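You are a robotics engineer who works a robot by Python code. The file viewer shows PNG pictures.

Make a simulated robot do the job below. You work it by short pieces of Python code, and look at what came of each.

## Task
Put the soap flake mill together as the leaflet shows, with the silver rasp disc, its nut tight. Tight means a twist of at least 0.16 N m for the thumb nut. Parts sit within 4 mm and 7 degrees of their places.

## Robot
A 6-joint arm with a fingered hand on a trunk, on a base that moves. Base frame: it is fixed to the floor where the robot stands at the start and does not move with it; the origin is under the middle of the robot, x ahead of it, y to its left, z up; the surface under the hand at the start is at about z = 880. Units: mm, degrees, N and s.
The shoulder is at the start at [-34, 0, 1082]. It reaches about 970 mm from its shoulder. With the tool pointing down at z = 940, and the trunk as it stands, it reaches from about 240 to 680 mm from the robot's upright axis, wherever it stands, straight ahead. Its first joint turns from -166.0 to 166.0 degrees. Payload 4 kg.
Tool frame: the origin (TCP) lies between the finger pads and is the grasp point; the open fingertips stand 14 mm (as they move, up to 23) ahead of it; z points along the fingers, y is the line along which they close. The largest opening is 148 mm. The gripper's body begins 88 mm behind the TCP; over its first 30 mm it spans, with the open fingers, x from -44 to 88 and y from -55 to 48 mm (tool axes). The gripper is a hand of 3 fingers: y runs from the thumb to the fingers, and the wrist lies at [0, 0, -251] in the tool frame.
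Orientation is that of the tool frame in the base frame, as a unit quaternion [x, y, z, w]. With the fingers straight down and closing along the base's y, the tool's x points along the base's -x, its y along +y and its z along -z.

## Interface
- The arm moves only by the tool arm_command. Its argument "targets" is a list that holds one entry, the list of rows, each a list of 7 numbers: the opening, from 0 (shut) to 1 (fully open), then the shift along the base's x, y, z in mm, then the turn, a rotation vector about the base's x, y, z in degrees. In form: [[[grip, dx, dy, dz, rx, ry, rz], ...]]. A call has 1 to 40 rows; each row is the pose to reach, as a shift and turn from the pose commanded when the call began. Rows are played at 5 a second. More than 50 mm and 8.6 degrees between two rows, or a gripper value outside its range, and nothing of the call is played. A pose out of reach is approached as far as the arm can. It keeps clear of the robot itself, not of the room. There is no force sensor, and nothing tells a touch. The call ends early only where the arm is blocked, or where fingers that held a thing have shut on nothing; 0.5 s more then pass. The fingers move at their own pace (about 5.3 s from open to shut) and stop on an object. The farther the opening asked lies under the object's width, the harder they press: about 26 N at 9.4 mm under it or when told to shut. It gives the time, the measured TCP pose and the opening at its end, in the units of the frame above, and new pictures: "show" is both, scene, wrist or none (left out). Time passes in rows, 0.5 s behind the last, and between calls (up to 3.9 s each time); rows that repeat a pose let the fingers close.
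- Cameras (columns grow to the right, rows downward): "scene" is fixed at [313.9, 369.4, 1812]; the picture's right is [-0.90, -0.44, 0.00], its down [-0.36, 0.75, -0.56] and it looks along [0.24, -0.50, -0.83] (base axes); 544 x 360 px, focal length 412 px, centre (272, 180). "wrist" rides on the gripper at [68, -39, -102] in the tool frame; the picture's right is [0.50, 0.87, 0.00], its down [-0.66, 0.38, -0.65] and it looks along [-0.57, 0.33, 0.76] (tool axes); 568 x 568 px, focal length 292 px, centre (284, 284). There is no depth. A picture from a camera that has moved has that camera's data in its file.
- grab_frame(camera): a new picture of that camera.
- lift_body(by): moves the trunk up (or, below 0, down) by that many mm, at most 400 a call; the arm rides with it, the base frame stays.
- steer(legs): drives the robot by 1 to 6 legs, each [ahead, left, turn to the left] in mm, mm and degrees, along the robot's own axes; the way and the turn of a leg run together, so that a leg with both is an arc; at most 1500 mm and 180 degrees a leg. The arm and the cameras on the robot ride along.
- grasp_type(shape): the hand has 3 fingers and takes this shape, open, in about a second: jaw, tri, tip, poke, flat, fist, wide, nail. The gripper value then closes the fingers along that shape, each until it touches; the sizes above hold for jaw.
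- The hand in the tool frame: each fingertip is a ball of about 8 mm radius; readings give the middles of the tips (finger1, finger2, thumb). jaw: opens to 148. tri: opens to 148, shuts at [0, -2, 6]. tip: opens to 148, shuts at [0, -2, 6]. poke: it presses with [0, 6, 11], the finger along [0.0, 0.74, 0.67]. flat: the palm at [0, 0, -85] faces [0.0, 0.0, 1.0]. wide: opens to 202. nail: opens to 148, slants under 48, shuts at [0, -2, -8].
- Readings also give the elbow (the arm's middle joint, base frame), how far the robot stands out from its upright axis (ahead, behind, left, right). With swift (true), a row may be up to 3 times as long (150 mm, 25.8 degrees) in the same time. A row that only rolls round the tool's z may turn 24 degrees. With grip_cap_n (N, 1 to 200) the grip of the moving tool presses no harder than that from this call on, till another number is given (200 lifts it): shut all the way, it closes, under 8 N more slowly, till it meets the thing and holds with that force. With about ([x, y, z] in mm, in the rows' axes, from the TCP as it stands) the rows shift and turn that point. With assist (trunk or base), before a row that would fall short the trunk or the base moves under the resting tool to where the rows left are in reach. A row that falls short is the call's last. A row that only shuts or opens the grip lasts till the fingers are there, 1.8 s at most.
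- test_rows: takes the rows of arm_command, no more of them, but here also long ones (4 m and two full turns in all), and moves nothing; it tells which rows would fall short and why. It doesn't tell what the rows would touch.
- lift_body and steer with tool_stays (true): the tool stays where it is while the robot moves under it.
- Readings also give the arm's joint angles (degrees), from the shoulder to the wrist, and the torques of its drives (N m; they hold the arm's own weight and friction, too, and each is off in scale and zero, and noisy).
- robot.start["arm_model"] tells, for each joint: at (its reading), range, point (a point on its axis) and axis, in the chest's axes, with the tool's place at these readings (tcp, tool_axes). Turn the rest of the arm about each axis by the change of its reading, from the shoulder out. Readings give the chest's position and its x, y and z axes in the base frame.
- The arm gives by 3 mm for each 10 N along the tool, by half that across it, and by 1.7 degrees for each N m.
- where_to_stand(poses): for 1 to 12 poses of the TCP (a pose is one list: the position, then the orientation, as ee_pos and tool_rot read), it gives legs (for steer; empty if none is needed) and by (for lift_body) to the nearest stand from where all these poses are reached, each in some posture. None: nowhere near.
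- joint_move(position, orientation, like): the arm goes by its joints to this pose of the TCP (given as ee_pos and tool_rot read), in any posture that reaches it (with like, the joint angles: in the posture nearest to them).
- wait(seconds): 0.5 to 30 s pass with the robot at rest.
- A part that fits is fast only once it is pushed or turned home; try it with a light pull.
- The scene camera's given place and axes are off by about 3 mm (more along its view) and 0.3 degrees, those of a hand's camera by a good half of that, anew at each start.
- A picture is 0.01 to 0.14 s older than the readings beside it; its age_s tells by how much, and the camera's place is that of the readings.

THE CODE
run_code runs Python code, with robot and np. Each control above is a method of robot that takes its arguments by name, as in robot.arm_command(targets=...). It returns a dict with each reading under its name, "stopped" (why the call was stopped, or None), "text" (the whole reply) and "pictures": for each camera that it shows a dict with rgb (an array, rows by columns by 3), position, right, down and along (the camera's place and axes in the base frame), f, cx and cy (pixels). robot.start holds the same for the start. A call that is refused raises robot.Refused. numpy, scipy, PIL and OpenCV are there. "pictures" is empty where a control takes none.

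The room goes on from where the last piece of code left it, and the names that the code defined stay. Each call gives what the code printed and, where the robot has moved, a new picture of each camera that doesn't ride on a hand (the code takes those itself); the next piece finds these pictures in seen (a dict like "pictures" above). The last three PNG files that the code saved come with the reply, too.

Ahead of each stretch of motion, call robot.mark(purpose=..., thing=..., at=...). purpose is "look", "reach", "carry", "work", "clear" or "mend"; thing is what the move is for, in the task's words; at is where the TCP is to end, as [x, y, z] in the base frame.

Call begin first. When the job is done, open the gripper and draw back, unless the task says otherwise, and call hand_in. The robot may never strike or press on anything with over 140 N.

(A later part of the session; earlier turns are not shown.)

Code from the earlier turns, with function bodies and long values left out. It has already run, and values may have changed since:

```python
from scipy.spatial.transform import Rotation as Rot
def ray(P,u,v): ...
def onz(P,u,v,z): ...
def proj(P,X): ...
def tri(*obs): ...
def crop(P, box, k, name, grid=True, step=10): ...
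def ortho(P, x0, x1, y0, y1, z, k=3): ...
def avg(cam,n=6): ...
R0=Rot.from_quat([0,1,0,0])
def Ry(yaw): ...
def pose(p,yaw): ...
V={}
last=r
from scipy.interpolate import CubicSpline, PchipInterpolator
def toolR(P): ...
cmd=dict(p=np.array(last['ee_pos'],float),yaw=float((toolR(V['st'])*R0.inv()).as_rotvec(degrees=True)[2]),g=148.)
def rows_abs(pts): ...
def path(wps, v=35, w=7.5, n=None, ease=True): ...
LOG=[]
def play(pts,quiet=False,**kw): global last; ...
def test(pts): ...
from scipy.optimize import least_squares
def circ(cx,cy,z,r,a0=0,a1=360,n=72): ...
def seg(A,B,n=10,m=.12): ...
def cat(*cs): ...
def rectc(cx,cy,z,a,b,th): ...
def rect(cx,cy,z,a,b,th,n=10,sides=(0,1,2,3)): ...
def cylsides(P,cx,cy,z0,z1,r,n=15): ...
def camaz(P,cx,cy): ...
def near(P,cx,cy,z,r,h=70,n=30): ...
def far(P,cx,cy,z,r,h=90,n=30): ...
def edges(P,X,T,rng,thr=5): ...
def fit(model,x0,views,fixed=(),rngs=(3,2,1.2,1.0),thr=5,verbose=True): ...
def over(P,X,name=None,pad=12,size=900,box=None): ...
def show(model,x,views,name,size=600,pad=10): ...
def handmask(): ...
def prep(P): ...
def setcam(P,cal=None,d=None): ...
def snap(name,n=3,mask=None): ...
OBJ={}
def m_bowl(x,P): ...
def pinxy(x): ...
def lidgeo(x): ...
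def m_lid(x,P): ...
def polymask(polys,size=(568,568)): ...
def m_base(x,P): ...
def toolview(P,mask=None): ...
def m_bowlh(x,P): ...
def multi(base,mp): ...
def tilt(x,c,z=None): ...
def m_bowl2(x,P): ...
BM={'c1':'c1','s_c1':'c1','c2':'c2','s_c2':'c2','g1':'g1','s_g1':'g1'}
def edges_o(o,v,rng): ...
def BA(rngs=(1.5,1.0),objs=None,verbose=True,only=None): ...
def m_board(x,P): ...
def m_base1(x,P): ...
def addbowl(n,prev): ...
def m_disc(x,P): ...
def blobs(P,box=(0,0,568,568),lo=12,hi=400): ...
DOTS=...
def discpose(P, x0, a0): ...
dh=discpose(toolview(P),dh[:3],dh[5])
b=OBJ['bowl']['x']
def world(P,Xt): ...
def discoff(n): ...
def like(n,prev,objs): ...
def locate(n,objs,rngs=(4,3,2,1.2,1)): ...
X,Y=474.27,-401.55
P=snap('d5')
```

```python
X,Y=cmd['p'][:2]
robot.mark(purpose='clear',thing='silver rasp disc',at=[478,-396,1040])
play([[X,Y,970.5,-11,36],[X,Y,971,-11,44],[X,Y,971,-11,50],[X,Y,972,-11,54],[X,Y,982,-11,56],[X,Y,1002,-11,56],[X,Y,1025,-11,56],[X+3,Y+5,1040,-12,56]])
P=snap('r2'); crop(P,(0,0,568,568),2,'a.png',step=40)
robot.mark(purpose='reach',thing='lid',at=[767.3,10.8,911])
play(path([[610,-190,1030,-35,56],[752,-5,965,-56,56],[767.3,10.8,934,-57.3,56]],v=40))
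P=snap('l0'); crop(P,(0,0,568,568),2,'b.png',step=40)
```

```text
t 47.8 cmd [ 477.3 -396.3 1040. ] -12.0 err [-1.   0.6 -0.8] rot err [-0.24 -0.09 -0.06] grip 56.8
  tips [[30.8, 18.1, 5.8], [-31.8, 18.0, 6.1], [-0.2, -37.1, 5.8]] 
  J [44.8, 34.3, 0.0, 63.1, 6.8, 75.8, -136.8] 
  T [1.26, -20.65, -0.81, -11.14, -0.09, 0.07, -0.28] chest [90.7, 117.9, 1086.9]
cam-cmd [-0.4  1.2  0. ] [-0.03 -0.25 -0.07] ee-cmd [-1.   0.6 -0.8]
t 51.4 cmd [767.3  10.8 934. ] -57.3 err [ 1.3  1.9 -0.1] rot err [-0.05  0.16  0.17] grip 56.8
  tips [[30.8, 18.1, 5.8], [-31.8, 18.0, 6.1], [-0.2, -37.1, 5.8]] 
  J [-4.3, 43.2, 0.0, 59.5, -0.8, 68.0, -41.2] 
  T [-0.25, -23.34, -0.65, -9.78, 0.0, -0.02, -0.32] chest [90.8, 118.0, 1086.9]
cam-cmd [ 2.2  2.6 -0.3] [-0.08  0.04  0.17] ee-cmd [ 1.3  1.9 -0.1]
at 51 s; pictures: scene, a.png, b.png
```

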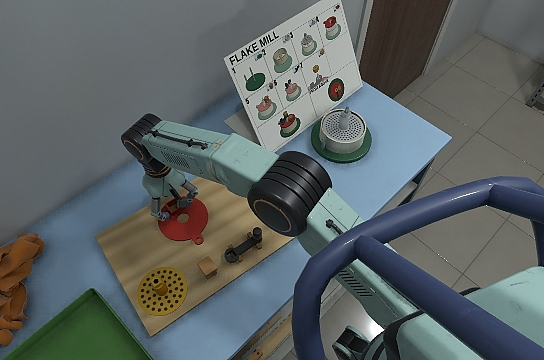

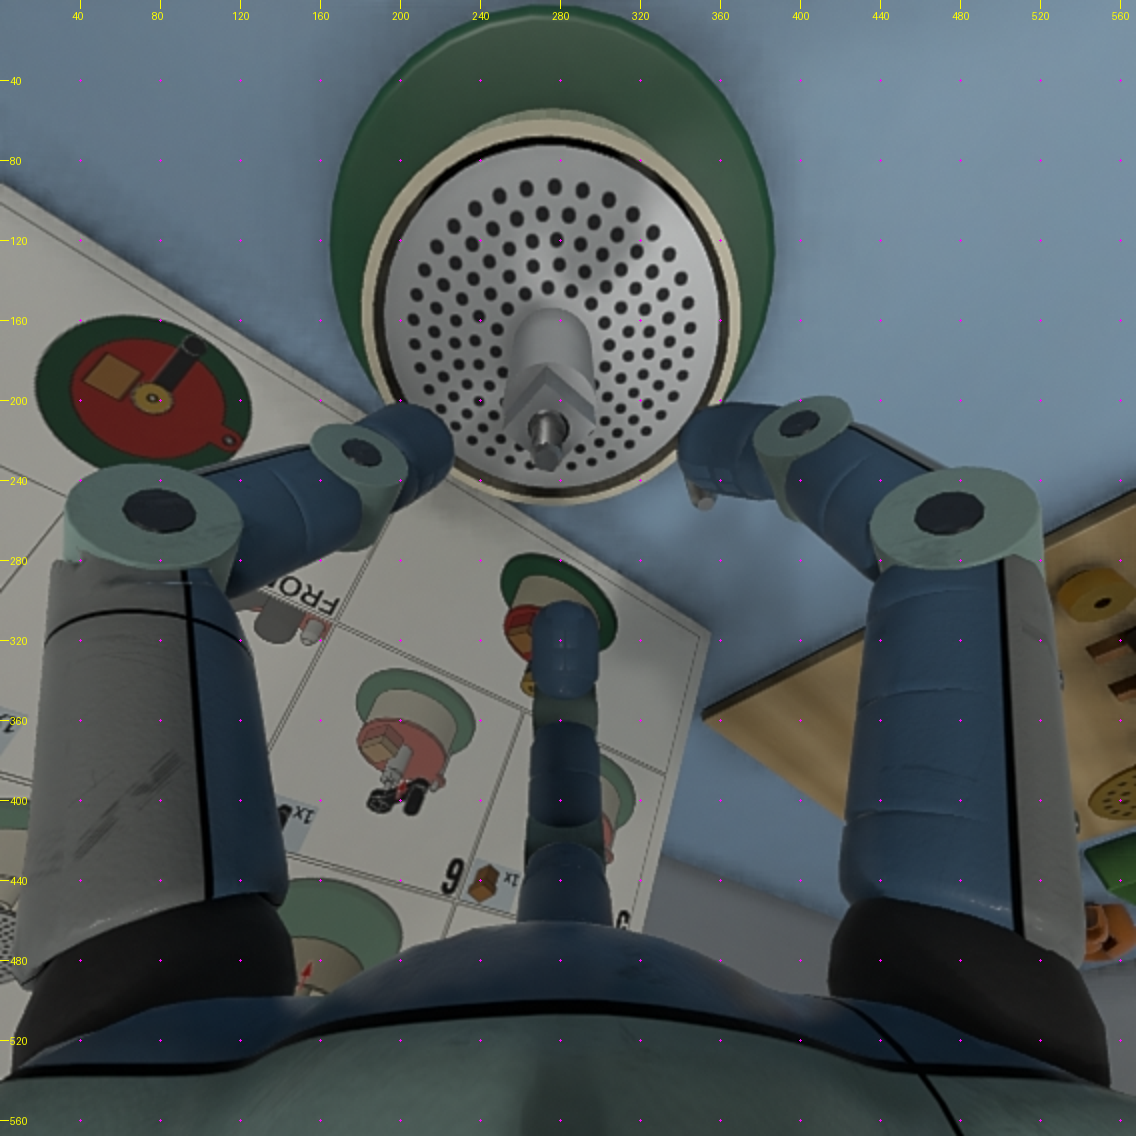

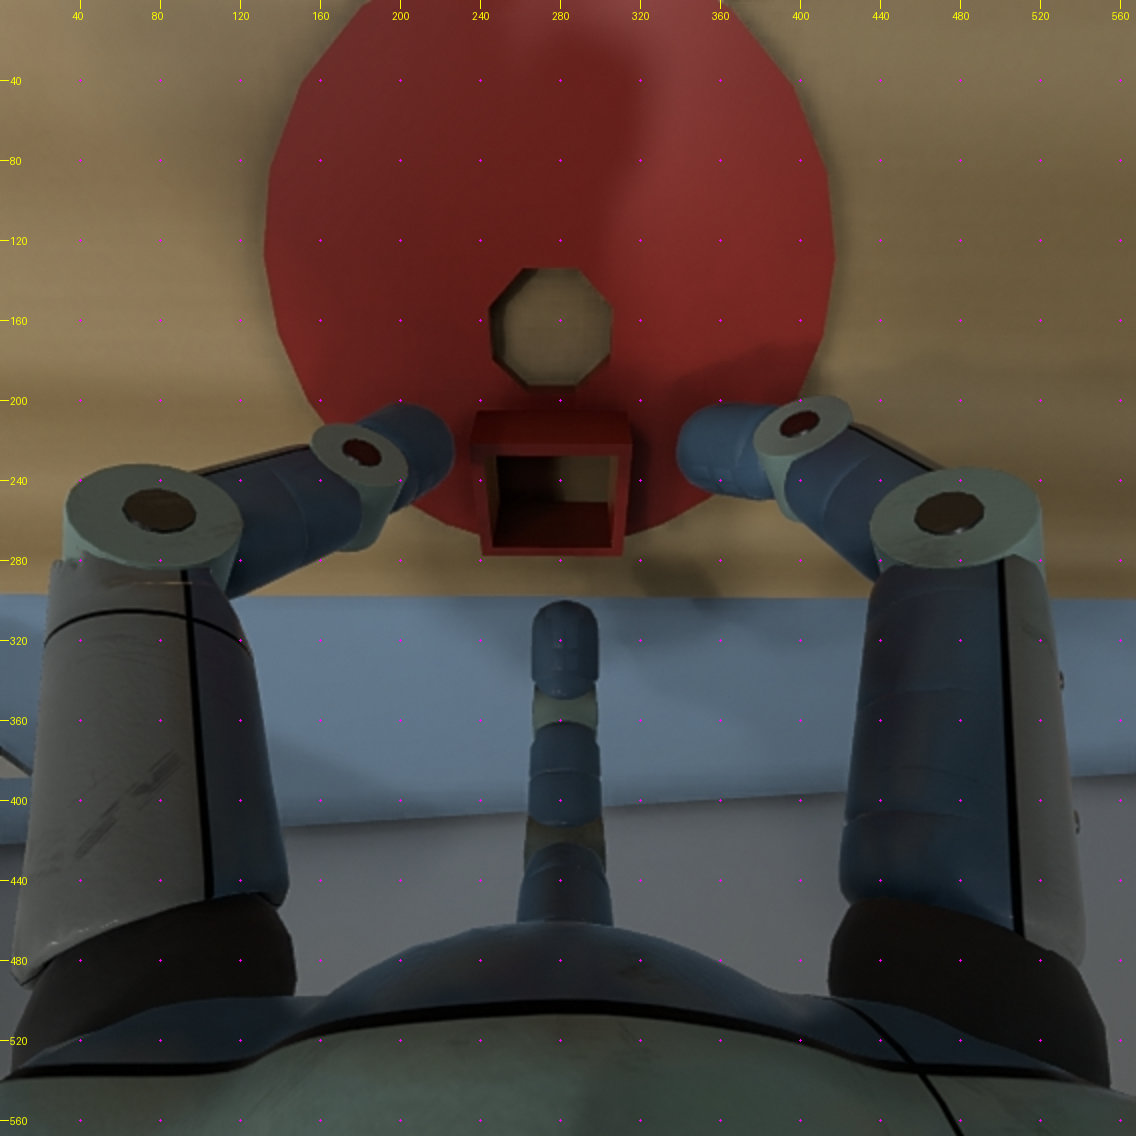

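```python
def poly(cx,cy,z,R,n,a0,k=3,sel=None,m=.2):
    a=np.radians(a0+np.arange(n+1)*360/n); K=np.stack([cx+R*np.cos(a),cy+R*np.sin(a),np.full(n+1,z)],-1)
    return cat(*[seg(K[i],K[i+1],k,m) for i in (range(n) if sel is None else sel)])
def facing(P,key,cx,cy,R,n,a0):
    # sides of an n-gon whose outward normal faces the camera (cached per view)
    c=P.setdefault('_face',{})
    if key not in c:
        a=np.radians(a0+(np.arange(n)+.5)*360/n); N=np.stack([np.cos(a),np.sin(a)],-1)
        c[key]=((P['position'][:2]-[cx,cy])@N.T-R*np.cos(np.pi/n))>0
    return c[key]
def m_lid2(x,P):
    ch,ear=lidgeo(x); cx,cy,z,a=x['x'],x['y'],x['z'],x['a']; c=[]
    f=facing(P,'lo',cx,cy,x['r'],24,a)
    c.append(poly(cx,cy,z,x['r'],24,a,3,[i for i in range(24) if not f[i] and i not in (11,12)]))
    s=[i for i in range(24) if f[i] and i not in (11,12)]
    if s: c.append(poly(cx,cy,z-x['t'],x['r'],24,a,3,s))
    Rh=x['rh']/np.cos(np.pi/8); f=facing(P,'lh',cx,cy,Rh,8,a+22.5)
    c+=[poly(cx,cy,z,Rh,8,a+22.5,4,np.where(f)[0]),poly(cx,cy,z-x['t'],Rh,8,a+22.5,4,np.where(~f)[0])]
    c.append(circ(*ear,z-x['t']/2,x['re'],a+100,a+260,10))
    P.setdefault('_nl',np.linalg.norm(P['position']-[cx,cy,z])<330)
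    if P['_nl']: c+=[rect(*ch,z+x['hc'],x['ia'],x['ib'],a,8),rect(*ch,z+x['hc'],x['oa'],x['ob'],a,8)]
    return tilt(x,cat(*c))
for n,P in V.items(): P['name']=n
L=OBJ['lid']['x']; L['hc']=L.pop('zc')-L['z']; L.update(r=63.6,rh=14.4); LM={}
OBJ['lid']['m']=multi(m_lid2,LM); OBJ['lid']['views'].append('l0')
FM56=polymask([[(0,230),(150,208),(195,197),(230,210),(228,245),(195,280),(130,300),(150,460),(0,500)],[(568,230),(430,195),(350,197),(334,220),(350,252),(435,292),(415,460),(568,500)],[(262,297),(304,297),(310,470),(255,470)],[(0,460),(568,460),(568,568),(0,568)]])
OBJ['lid']['masks']['l0']=FM56
OBJ['board']['views'].append('l0'); OBJ['board']['masks']['l0']=FM56
like('r2','none',['base','bowl','board']); OBJ['board']['masks']['r2']=FM56
OBJ['bowl']['masks']['r2']=FM56|polymask([[(215,115),(275,85),(335,115),(350,170),(320,230),(275,240),(230,225),(200,170)]])
OBJ['base']['masks']['r2']=(FM56|polymask([[(185,110),(275,60),(365,110),(372,170),(350,235),(275,270),(200,235),(178,170)]]))&~polymask([[(344,250),(360,250),(360,258),(344,258)]])
like('d5','none',['base','bowl']); OBJ['bowl']['masks']['d5']=polymask([[(0,230),(165,230),(175,170),(230,118),(330,118),(388,170),(398,230),(568,230),(568,568),(0,568)]])
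OBJ['base']['masks']['d5']=~polymask([[(100,0),(468,0),(468,190),(415,190),(370,90),(284,60),(200,90),(150,190),(100,190)],[(358,305),(378,290),(392,330),(368,334)],[(268,350),(290,350),(290,358),(268,358)]])
BA(rngs=(3,2,1.5,1),only=['lid','base'])
show(OBJ['lid']['m'],L,['l0'],'a.png',size=1100)
B=OBJ['base']['x']; dfin=discpose(V['r2'],[B['x'],B['y'],939.5],-22.5); print({k:round(b[k+'_f'],2) for k in 'xyz'})
discpose(toolview(V['d2']),dh[:3],dh[5])
```

```text
board/r2:37:0.44 bc2/st:2:1.15 silver/st:2:0.66 
wrist [-0.12 -1.49  0.75 -0.13 -0.05 -0.18] sd [0.65 0.66 1.34 0.03 0.03 0.04] scene [-0.18  1.21  5.43  0.22 -0.08  0.25]
d3 [-0.47 -0.14  0.37  0.    0.01  0.  ] [-0.39  0.59  0.43]
d4 [-0.05 -0.18 -0.01 -0.01 -0.01  0.  ] [-0.2  -0.16  1.59]
d5 [ 0.34  0.71  0.22  0.02 -0.01 -0.  ] [-0.5   0.61  2.34]
r2 [-0.4   0.11  0.64  0.03  0.03  0.06] [-1.08  1.03  0.24]
l0 [-0.04  0.21 -0.02  0.   -0.    0.  ] [ 1.71  2.43 -0.23]
lid {'x': 738.85, 'y': 23.03, 'z': 896.37, 't': 4.54, 'r': 63.62, 'rh': 14.26, 'a': -27.22, 'dc': 36.0, 'de': 76, 're': 13.3, 'ia': 27.7, 'ib': 31.77, 'oa': 33.99, 'ob': 38.11, 'hc': 17.19}
base {'x': 473.8, 'y': -403.43, 'z': 894.66, 'r': 87.12, 'z0': 881.65, 'zt': 1015.04, 'rp': 4.96, 'rt': 3.89, 'd': 76.22, 'a': 66.97, 'zp': 959.85, 'rq': 4.85, 'x0': 481.36, 'y0': -314.58, 'a0': 70.87, 'x1': 478.49, 'y1': -357.6, 'a1': 70.5, 'zs': 999.06, 'rf': 2.91, 'bv': 2.77, 'r2': 87.77}
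disc [ 473.84 -402.8   939.57   -0.27   -0.    -23.61] n 112 rms 0.24
{'x': 473.89, 'y': -403.05, 'z': 943.66}
disc [  0.38  -2.32 -31.91   0.07   0.35 -11.5 ] n 66 rms 0.09
at 51 s; pictures: a.png
```

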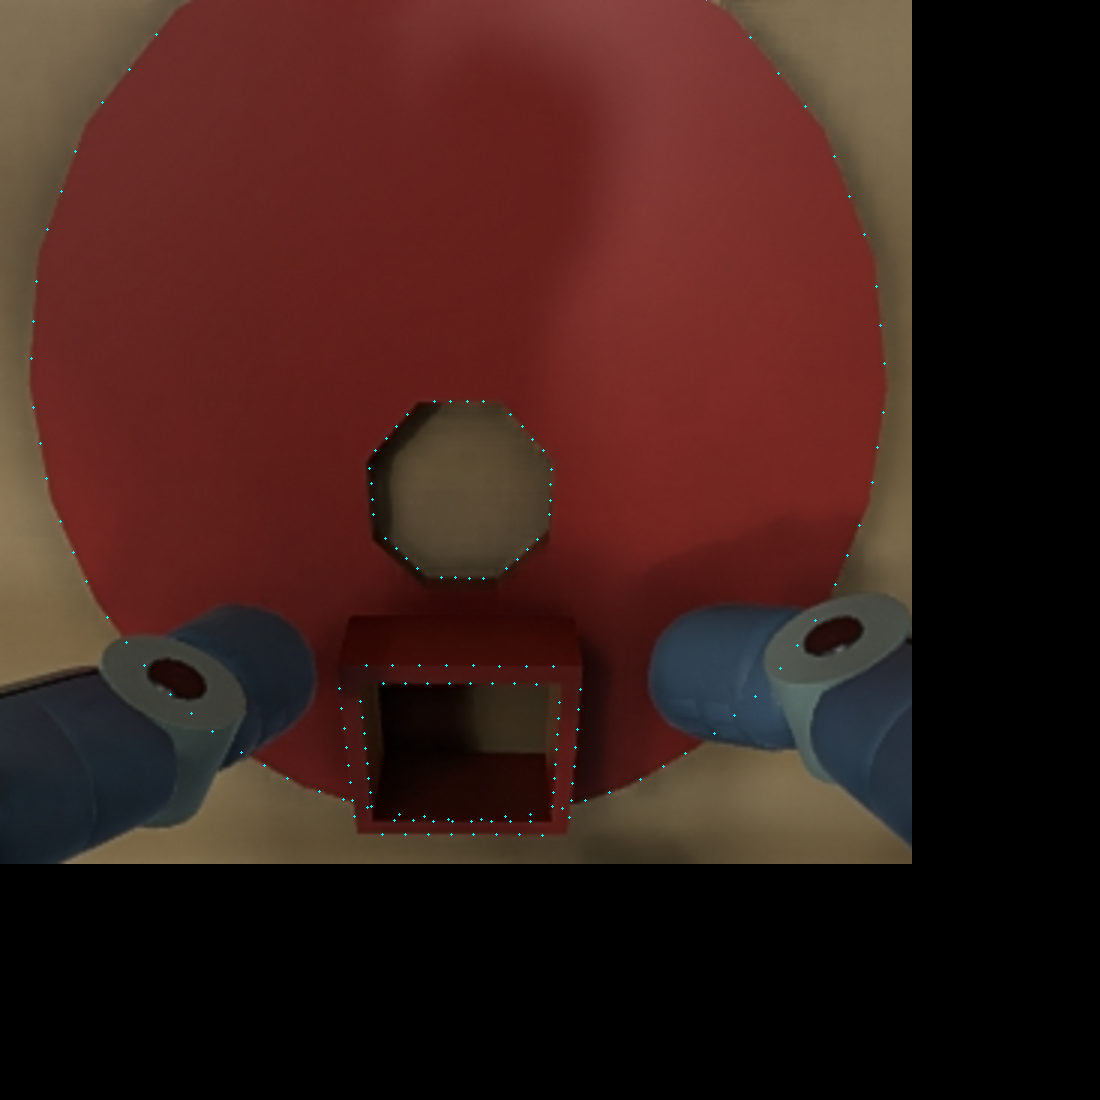

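```python
X,Y=766.6,9.0
play([[767,10,930,-57.3,56],[X,Y,922,-57.3,56],[X,Y,915,-57.3,56],[X,Y,911.5,-57.3,53],[X,Y,911,-57.3,50],[X,Y,911,-57.3,28],[X,Y,911,-57.3,28]],grip_cap_n=18)
P=snap('l1'); crop(P,(0,0,568,568),2,'a.png',step=40)
```

```text
t 53.7 cmd [766.6   9.  911. ] -57.3 err [-1.   1.   0.1] rot err [0.16 0.05 0.17] grip 41.9
  tips [[22.9, 15.0, 5.1], [-19.8, 12.2, 4.7], [0.5, -26.8, 4.7]] 
  J [-3.9, 44.2, 0.0, 61.4, -0.6, 65.2, -41.7] 
  T [-0.24, -22.43, -0.73, -10.43, -0.03, 0.06, -0.23] chest [90.7, 118.0, 1086.9]
cam-cmd [-1.2  0.5  1.6] [-0.02  0.08  0.13] ee-cmd [-1.   1.   0.1]
at 54 s; pictures: scene, a.png
```

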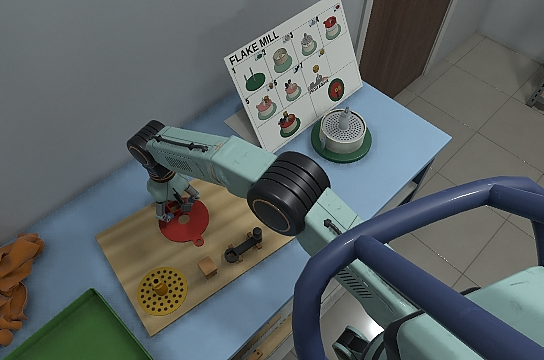

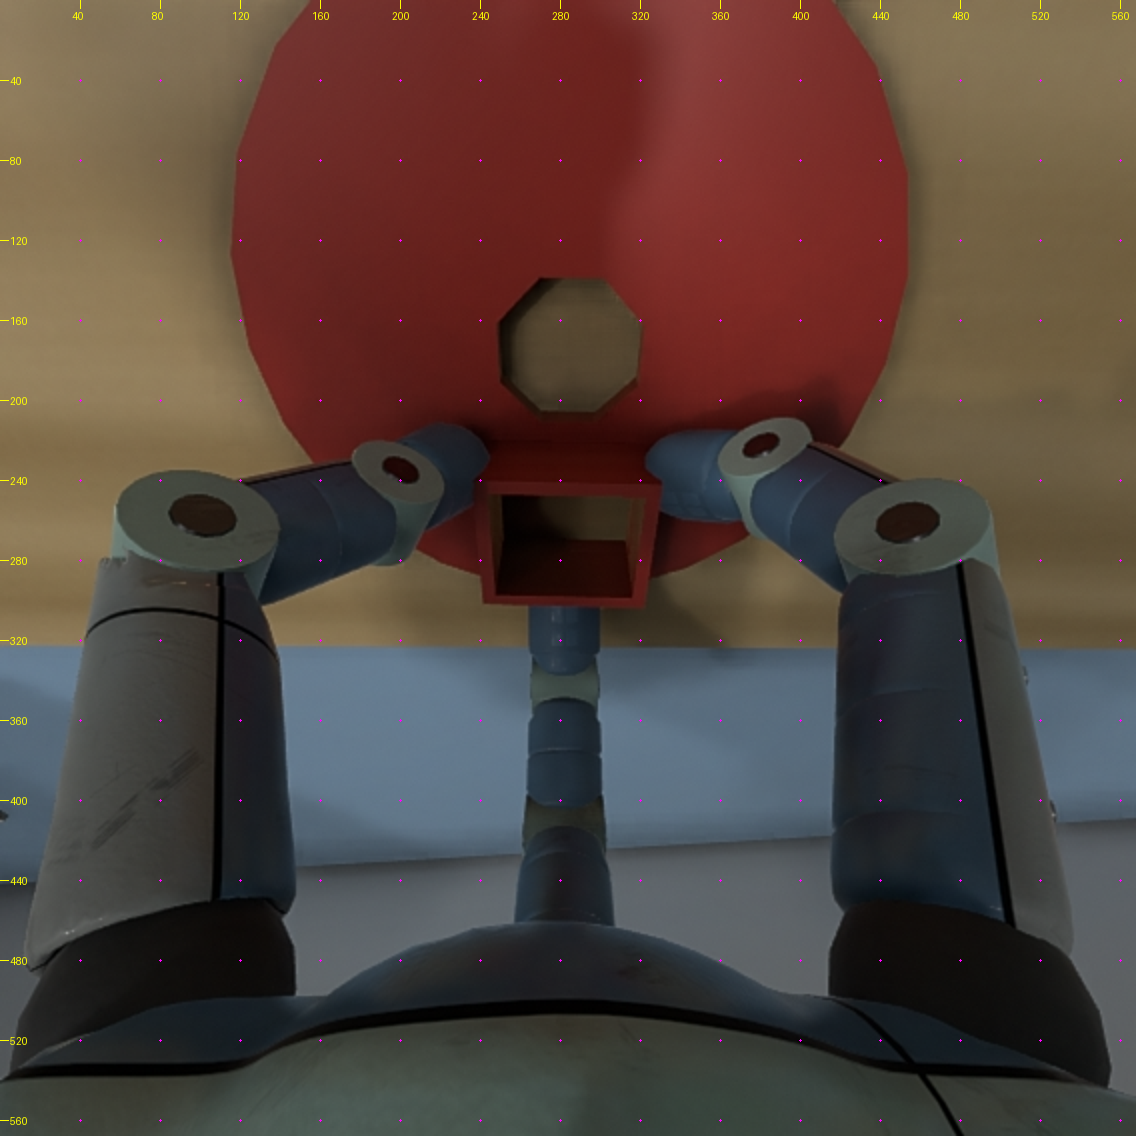

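```python
FM42=polymask([[(0,230),(170,216),(220,206),(247,220),(246,238),(232,258),(200,288),(140,302),(150,460),(0,500)],[(568,230),(410,205),(335,210),(319,228),(333,260),(425,298),(412,460),(568,500)],[(260,304),(304,304),(310,470),(255,470)],[(0,460),(568,460),(568,568),(0,568)]])
def lidpose(P,x0,mask=FM42,rngs=(8,5,3,2,1.2,1)):
    Q=toolview(P,mask); L=OBJ['lid']['x']; x={**L,'rx':0,'ry':0,**x0}
    x=fit(m_lid2,x,[Q],fixed=[k for k in x if k not in ('x','y','a')],rngs=rngs[:2],verbose=False,thr=3)
    x=fit(m_lid2,x,[Q],fixed=[k for k in x if k not in ('x','y','z','a','rx','ry')],rngs=rngs[1:],verbose=False,thr=3)
    e,n,ok=edges(Q,*m_lid2(x,Q),1.5,3); r=((proj(Q,m_lid2(x,Q)[0])-e)*n).sum(1)[ok]
    o={k:x[k] for k in ('x','y','z','a','rx','ry')}; print('lid',{k:round(v,2) for k,v in o.items()},ok.sum(),np.median(np.abs(r)).round(2)); over(Q,m_lid2(x,Q)[0],'b.png',size=1100); return o
lh=lidpose(V['l1'],dict(x=-30.5,y=-17,z=-15.5,a=29.3))
robot.mark(purpose='carry',thing='lid',at=[460,-436,963])
play([[766.6,9,914,-57.3,28],[766,8,922,-57.3,28],[762,2,936,-58.5,28],[755,-8,948,-60.5,28]])
P=snap('l2'); lh=lidpose(P,lh)
```

```text
lid {'x': -30.12, 'y': -18.11, 'z': -14.7, 'a': 28.66, 'rx': 0.41, 'ry': -0.4} 128 0.12
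t 55.0 cmd [755.  -8. 948.] -60.5 err [-3.1  0.9  2.5] rot err [ 0.04 -0.16 -0.01] grip 41.9
  tips [[23.9, 14.1, 4.8], [-18.9, 11.4, 3.1], [-0.6, -28.0, 5.1]] 
  J [-2.2, 39.9, 0.0, 63.1, -0.4, 67.3, -40.1] 
  T [-0.85, -22.15, -0.91, -10.98, -0.12, 0.13, -0.24] chest [90.7, 118.0, 1086.9]
cam-cmd [-0.2  1.   1.5] [-0.04 -0.32  0.07] ee-cmd [-3.1  0.9  2.5]
lid {'x': -30.17, 'y': -19.62, 'z': -16.02, 'a': 30.81, 'rx': 1.43, 'ry': -2.5} 126 0.12
at 55 s; pictures: scene, b.png
```

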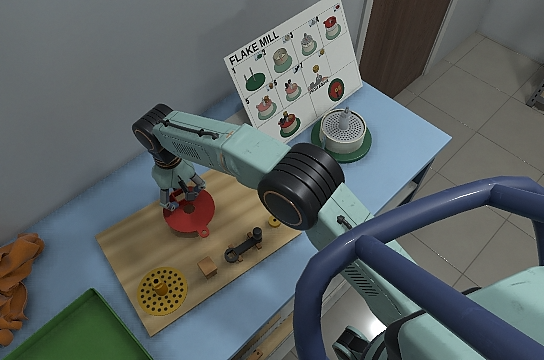

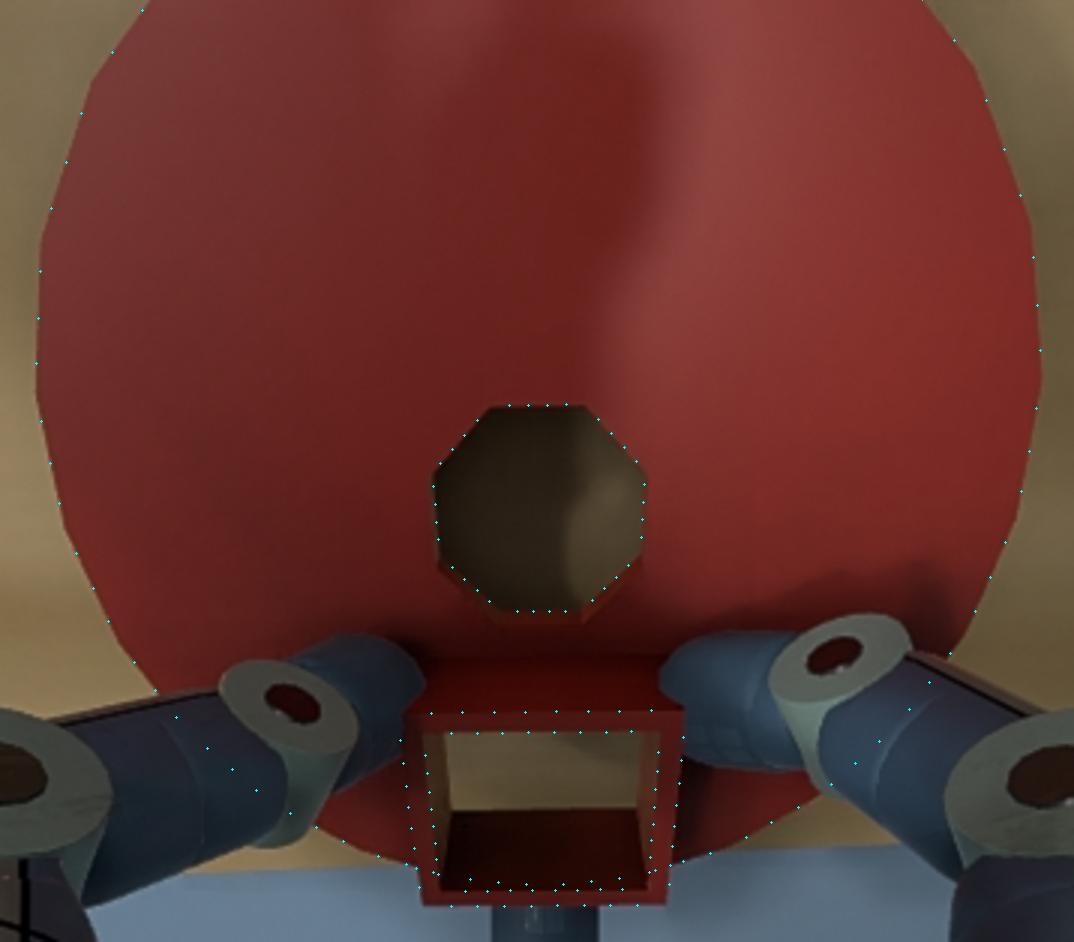

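```python
for i in range(2):
    Q=avg('wrist',3); lidpose(Q,lh)
cmd['tilt']=np.zeros(2)
def Rfull(yaw,t): return Rot.from_rotvec([t[0],t[1],0],degrees=True)*Ry(yaw)
def ext(q): q=list(q); return q+list(cmd['tilt']) if len(q)==5 else q
def rows_abs(pts):
    Rc=Rfull(cmd['yaw'],cmd['tilt']); out=[]
    for q in pts:
        q=ext(q)
        if np.abs(np.r_[q[5:7],cmd['tilt']]).max()<1e-9: rv=[0,0,q[3]-cmd['yaw']]
        else: rv=(Rfull(q[3],q[5:7])*Rc.inv()).as_rotvec(degrees=True)
        out.append([float(np.clip(q[4]/148,0,1)),*[float(x) for x in (np.array(q[:3])-cmd['p'])],*map(float,rv)])
    return out
def path(wps,v=35,w=7.5,n=None,ease=True):
    Q=np.array([[*cmd['p'],cmd['yaw'],cmd['g'],*cmd['tilt']]]+[ext(q) for q in wps],float)
    d=np.diff(Q,axis=0); c=np.maximum.reduce([np.linalg.norm(d[:,:3],axis=1)/v,np.abs(d[:,3])/w,np.full(len(d),1e-3)])
    s=np.r_[0,np.cumsum(c)]; f=PchipInterpolator(s,Q,axis=0)
    N=n or max(2,int(np.ceil(s[-1]))+2)
    while True:
        wt=np.ones(N)
        if ease and N>=4: wt[0]=wt[-1]=.35; wt[1]=wt[-2]=.75
        if ease and N>=10: wt[-3:]=[.7,.4,.15]
        pts=f(np.cumsum(wt)/wt.sum()*s[-1])
        dd=np.diff(np.vstack([Q[0],pts]),axis=0)
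        if np.linalg.norm(dd[:,:3],axis=1).max()<48 and np.abs(dd[:,3]).max()<8.3: return pts
        N+=1
def play(pts,quiet=False,**kw):
    global last
    pts=np.array([ext(q) for q in pts],float)
    r=robot.arm_command(targets=[rows_abs(pts)],**kw); last=r
    cmd['p']=pts[-1,:3].copy(); cmd['yaw']=float(pts[-1,3]); cmd['g']=float(pts[-1,4]); cmd['tilt']=pts[-1,5:7].copy()
    rv=(Rot.from_quat(r['tool_rot'])*Rfull(cmd['yaw'],cmd['tilt']).inv()).as_rotvec(degrees=True)
    LOG.append((dict(cmd),{k:v for k,v in r.items() if k!='pictures'}))
    if not quiet:
        print('t',r['time_s'],'cmd',cmd['p'].round(1),round(cmd['yaw'],1),cmd['tilt'].round(1),'err',(np.array(r['ee_pos'])-cmd['p']).round(1),'rot err',rv.round(2),'grip',r['grip_width'])
        print('  tips',r['fingertips'],'\n  J',r['joint angles'],'T',r['joint torques'])
    if r['stopped']: print('STOPPED',r['stopped'],'\n',r['text'])
    return r
def goal(h,centre,ang,level=True):
    # tool pose that puts a held part (pose h in the hand) level at centre, turned to ang
    yaw=ang-h['a']; Rz=Rot.from_euler('z',yaw,degrees=True); t=-Rz.apply([h['rx'],h['ry'],0])[:2]*level
    p=np.array(centre)-(Rot.from_rotvec([*t,0],degrees=True)*Rz).apply([h['x'],h['y'],h['z']])
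    return p,yaw,t
B=OBJ['base']['x']; print(goal(lh,[B['x'],B['y'],1026],B['a']-180))
```

```text
lid {'x': -30.16, 'y': -19.62, 'z': -16.01, 'a': 30.76, 'rx': 1.43, 'ry': -2.48} 128 0.12
lid {'x': -30.16, 'y': -19.61, 'z': -16.02, 'a': 30.78, 'rx': 1.41, 'ry': -2.46} 128 0.12
(array([ 460.71527658, -437.76246339, 1040.19789791]), -143.83511963426838, array([ 2.62852141, -1.1709201 ]))
at 55 s; pictures: b.png
```

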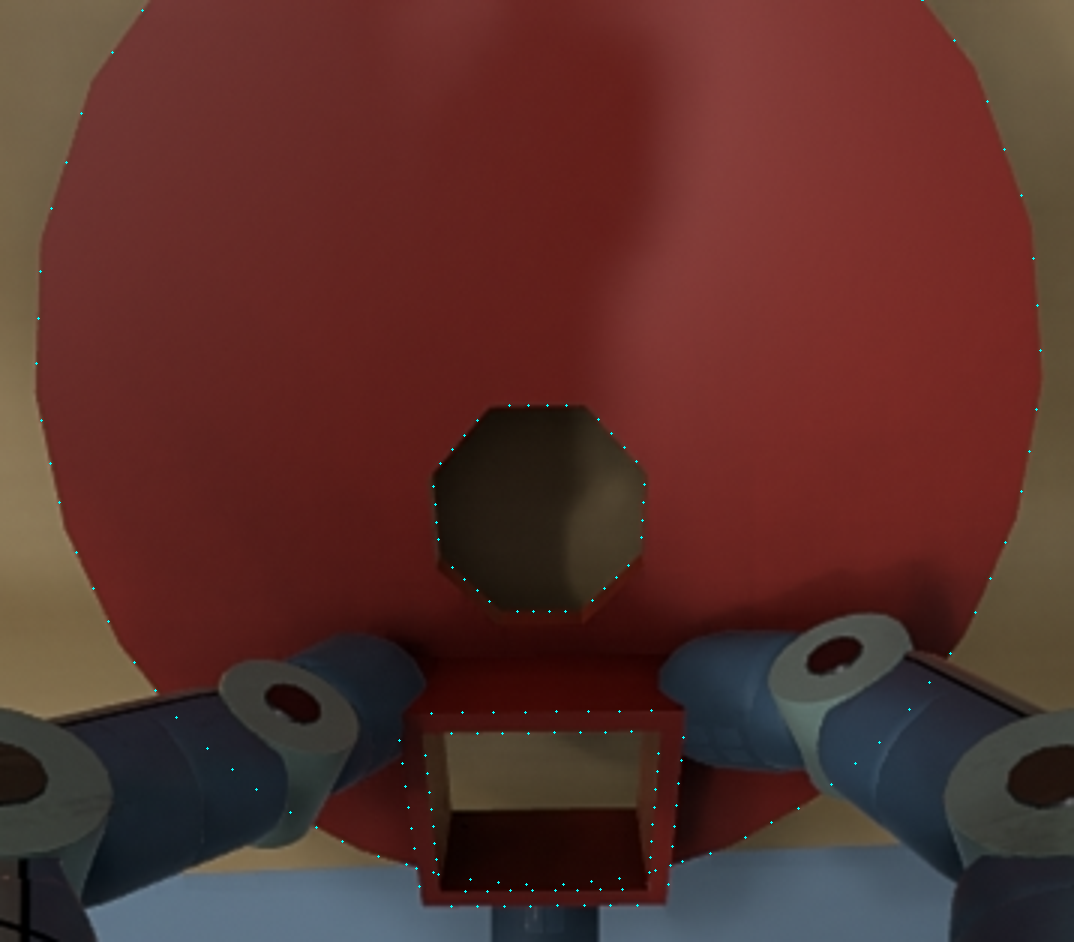

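```python
p,yw,t=goal(lh,[B['x'],B['y'],1025],B['a']-180); p=p+[.5,-.5,-.5]
pts=path([[685,-110,1015,-80,28,*(t*.2)],[560,-290,1054,-120,28,*(t*.7)],[p[0]+4,p[1]+6,1053,yw,28,*t],[*p,yw,28,*t]],v=32,w=6.5)
test(pts)
play(pts)
P=snap('l3'); lh=lidpose(P,lh); crop(P,(0,0,568,568),2,'a.png',step=40); crop(V['s_l3'],(300,55,400,170),10,'c.png')
```

```text
every row is in reach
fingertips at the last pose, as now bent (base frame): [[488.0, -435.0, 1035.0], [452.0, -459.0, 1034.0], [444.0, -416.0, 1035.0]]
t 59.5 cmd [ 461.2 -438.3 1038.7] -143.8 [ 2.6 -1.2] err [ 1.3 -1.3  1.3] rot err [-0.03 -0.15 -0.17] grip 42.5
  tips [[24.1, 11.8, 4.4], [-20.4, 11.2, 4.3], [-0.6, -28.0, 5.1]] 
  J [49.1, 42.4, 0.0, 49.2, 9.5, 84.1, -8.8] T [1.69, -22.83, -0.82, -10.14, 0.0, 0.03, -0.29]
cam-cmd [-1.3  0.9  1.4] [ 2.57 -1.16 -0.15] ee-cmd [ 1.3 -1.3  1.3]
lid {'x': -30.19, 'y': -20.3, 'z': -15.01, 'a': 30.28, 'rx': 0.65, 'ry': -0.63} 127 0.12
at 59 s; pictures: scene, b.png, a.png, c.png
```

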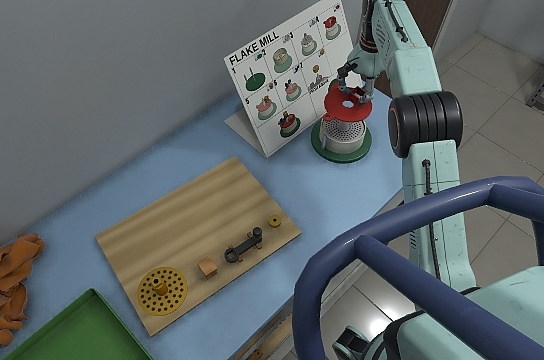

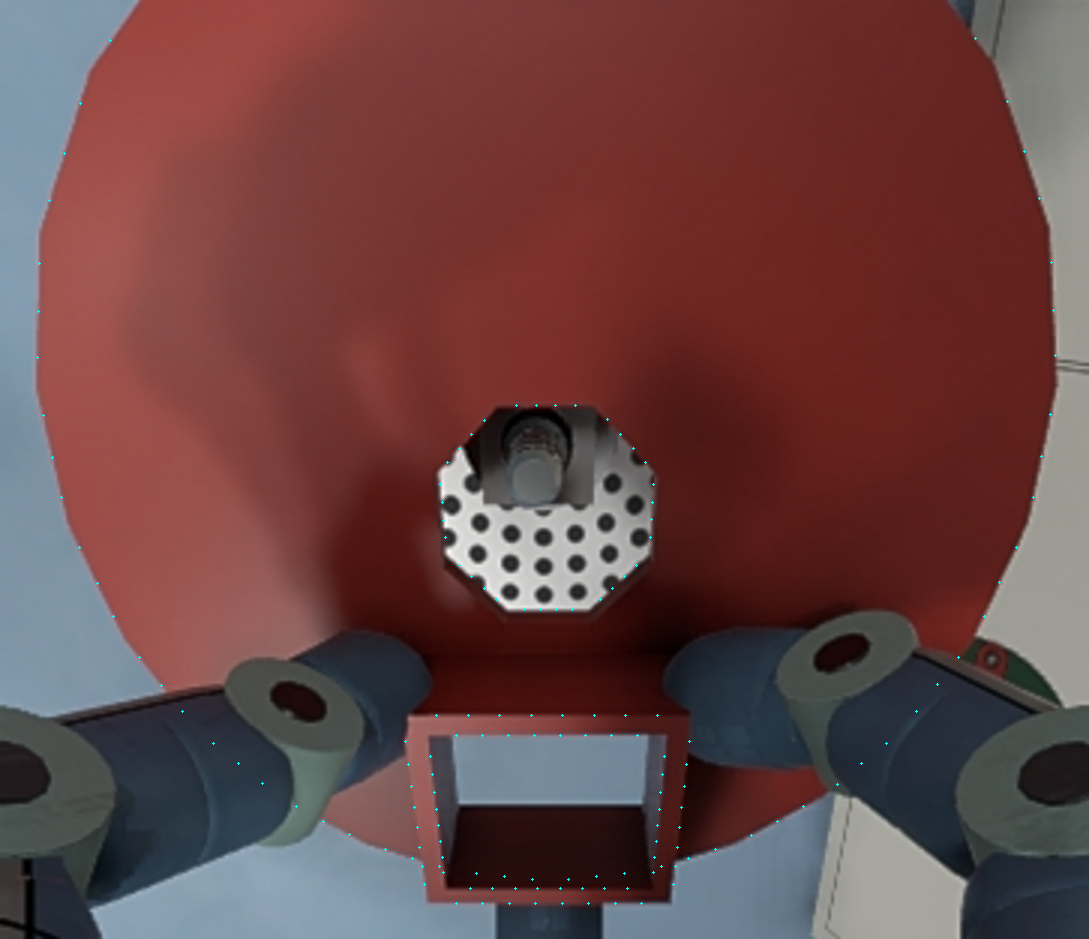

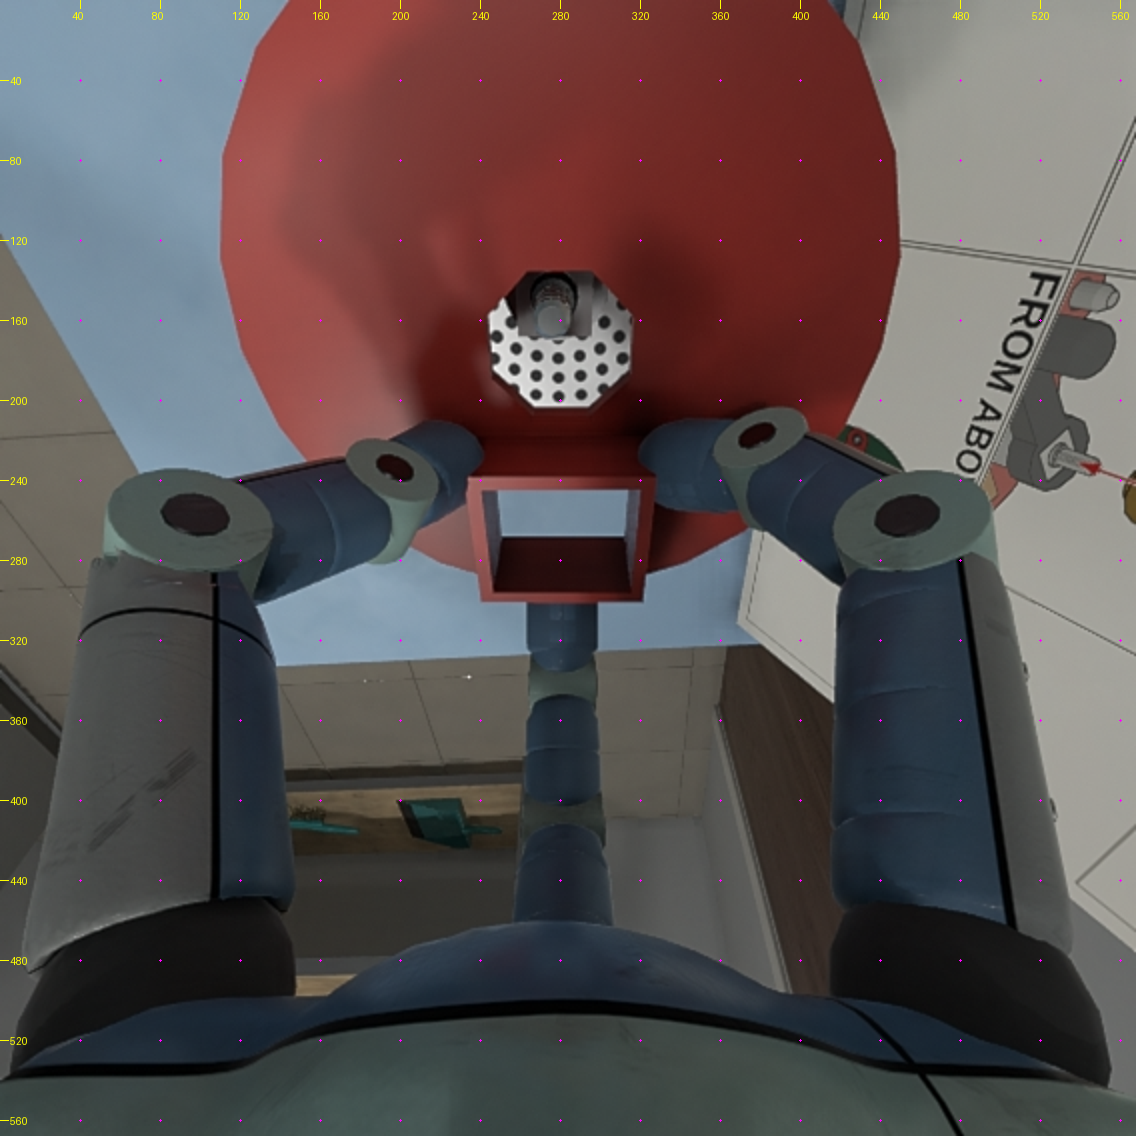

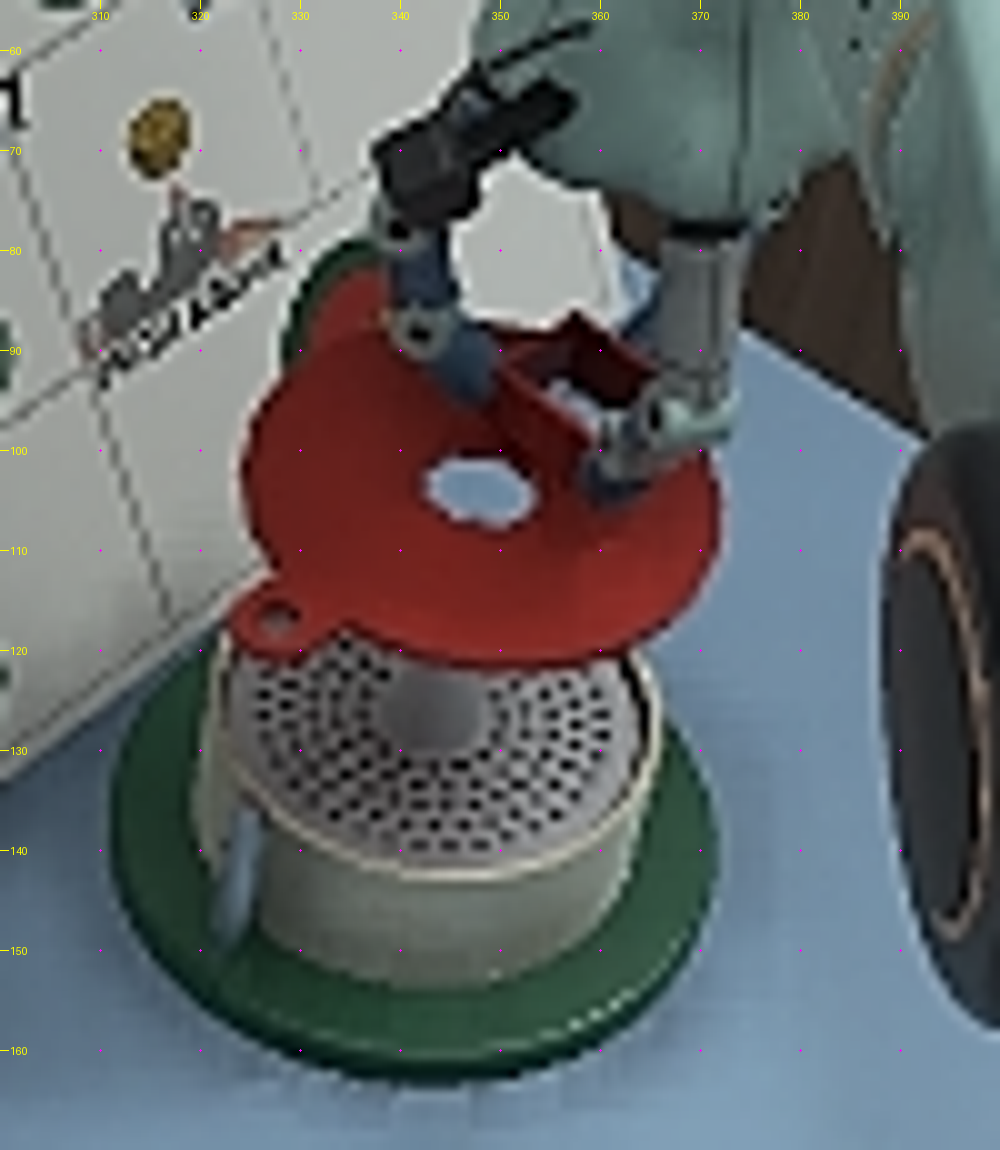

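```python
dotc=circ(0,0,0,1,n=4)
def m_hub(x,P):
    cx,cy,z,a=x['x'],x['y'],x['z'],x['a']; Dw=Rot.from_euler('z',a,degrees=True).apply(DOTS*x['k'])+[cx,cy,z]
    c=[((Dw[:,None]+dotc[0][None]*x['rd']).reshape(-1,3),np.tile(dotc[1],(len(Dw),1))),rect(cx,cy,z+x['h'],x['s'],x['s'],a,8),circ(cx,cy,z+x['h'],5.55,n=16),near(P,cx,cy,z+x['hs'],x['rb'],100,20),cylsides(P,cx,cy,z+8,z+x['hs']-2,x['rb'],10)]
    return tilt(x,cat(*c))
def hubmask(P,x,extra=None):
    # what the hub itself hides of the dots is handled by the robust fit
    return extra
hx=dict(x=dfin[0],y=dfin[1],z=dfin[2],a=dfin[5],k=1,rd=1.9,h=58.4,s=17.9,hs=46.5,rb=13.5,rx=0,ry=0)
V['r2']['mask']=FM56
hx=fit(m_hub,hx,['r2'],fixed=('k','rx','ry','z'),rngs=(2.5,2,1.2,1)); V['r2'].pop('mask')
def holemask(P,h,grow=-1.2):
    Q=toolview(P); x={**OBJ['lid']['x'],**h}; Rh=(x['rh']+grow*.45)/np.cos(np.pi/8); m=None
    for dz in (0,-x['t']):
        a=np.radians(x['a']+22.5+np.arange(8)*45); K=np.stack([x['x']+Rh*np.cos(a),x['y']+Rh*np.sin(a),np.full(8,x['z']+dz)],-1)
        mm=polymask([[tuple(q) for q in proj(Q,tilt(x,(K,K))[0])-.5]]); m=mm if m is None else m&mm
    return ~m
hm=holemask(V['l3'],lh)
OBJ['hub']=dict(m=m_hub,x=hx,views=['r2','l3'],masks={'r2':FM56|polymask([[(266,214),(282,214),(282,236),(266,236)]]),'l3':hm|polymask([[(266,150),(288,150),(286,170),(268,170)]])},fixed=('k',),thr=7)
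OBJ['base']['views'].append('l3'); OBJ['base']['masks']['l3']=~polymask([[(266,153),(288,153),(286,171),(268,171)]])
locate('l3',['hub','base'],rngs=(3,2,1.2,1))
BA(rngs=(2,1.2,1),only=['hub','base'])
H=OBJ['hub']['x'];B=OBJ['base']['x']
over('l3',np.vstack([m_hub(H,V['l3'])[0],m_base(B,V['l3'])[0]]),'a.png',box=(235,125,325,210)); over('r2',m_hub(H,V['r2'])[0],'b.png',box=(215,125,335,245))
def partworld(P,h):
    Rw=Rot.from_matrix(P['R']@R0.as_matrix().T)*Rot.from_rotvec([h['rx'],h['ry'],0],degrees=True)*Rot.from_euler('z',h['a'],degrees=True)
    return world(P,[h['x'],h['y'],h['z']]),Rw
c,Rw=partworld(V['l3'],lh); print(c,Rw.as_euler('zxy',degrees=True),'ear',c+Rw.apply([-76,0,0]),'pin',pinxy(B))
```

```text
{'x': 473.85, 'y': -402.78, 'z': np.float64(939.57), 'a': -23.56, 'k': 1, 'rd': 2.05, 'h': 58.07, 's': 18.16, 'hs': 46.16, 'rb': 13.41, 'rx': 0, 'ry': 0} [(568, 0.12)]
l3 d [ 0.91 -0.83  0.03 -0.   -0.01  0.  ] tcp-cmd [ 0.89 -1.06  1.37] n 107 med 0.25
base/l3:17:0.31 board/r2:37:0.43 hub/l3:103:0.26 bc2/st:2:1.15 silver/st:2:0.66 
wrist [ 0.07 -1.02  0.74 -0.14 -0.05 -0.17] sd [0.27 0.27 1.33 0.03 0.03 0.04] scene [-0.17  1.65  5.59  0.23 -0.08  0.24]
d4 [-0.05 -0.18 -0.   -0.01 -0.    0.  ] [-0.2  -0.16  1.6 ]
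d5 [ 0.35  0.71  0.21  0.02 -0.01 -0.  ] [-0.49  0.61  2.33]
r2 [-0.42  0.1   0.66  0.04  0.02  0.05] [-1.1   1.02  0.26]
l0 [-0.27  0.28 -0.05  0.   -0.   -0.  ] [ 1.48  2.51 -0.25]
l3 [ 0.07 -0.12  0.02  0.   -0.    0.  ] [ 0.05 -0.35  1.36]
hub {'x': 473.79, 'y': -402.28, 'z': 939.51, 'a': -23.64, 'k': 1, 'rd': 2.04, 'h': 58.59, 's': 17.95, 'hs': 46.78, 'rb': 13.45, 'rx': -0.22, 'ry': -0.23}
base {'x': 473.75, 'y': -402.91, 'z': 894.5, 'r': 87.19, 'z0': 881.67, 'zt': 1014.98, 'rp': 4.95, 'rt': 3.9, 'd': 76.2, 'a': 66.98, 'zp': 959.79, 'rq': 4.86, 'x0': 481.32, 'y0': -314.06, 'a0': 70.86, 'x1': 478.49, 'y1': -357.6, 'a1': 70.5, 'zs': 999.0, 'rf': 2.91, 'bv': 2.7, 'r2': 87.81}
[ 474.05651492 -403.81103762 1026.87390668] [-113.73697837    1.68234927   -1.11901215] ear [ 504.60373039 -334.27039884 1029.51344929] pin (np.float64(503.54842934993667), np.float64(-332.77630814627145))
at 59 s; pictures: a.png, b.png
```

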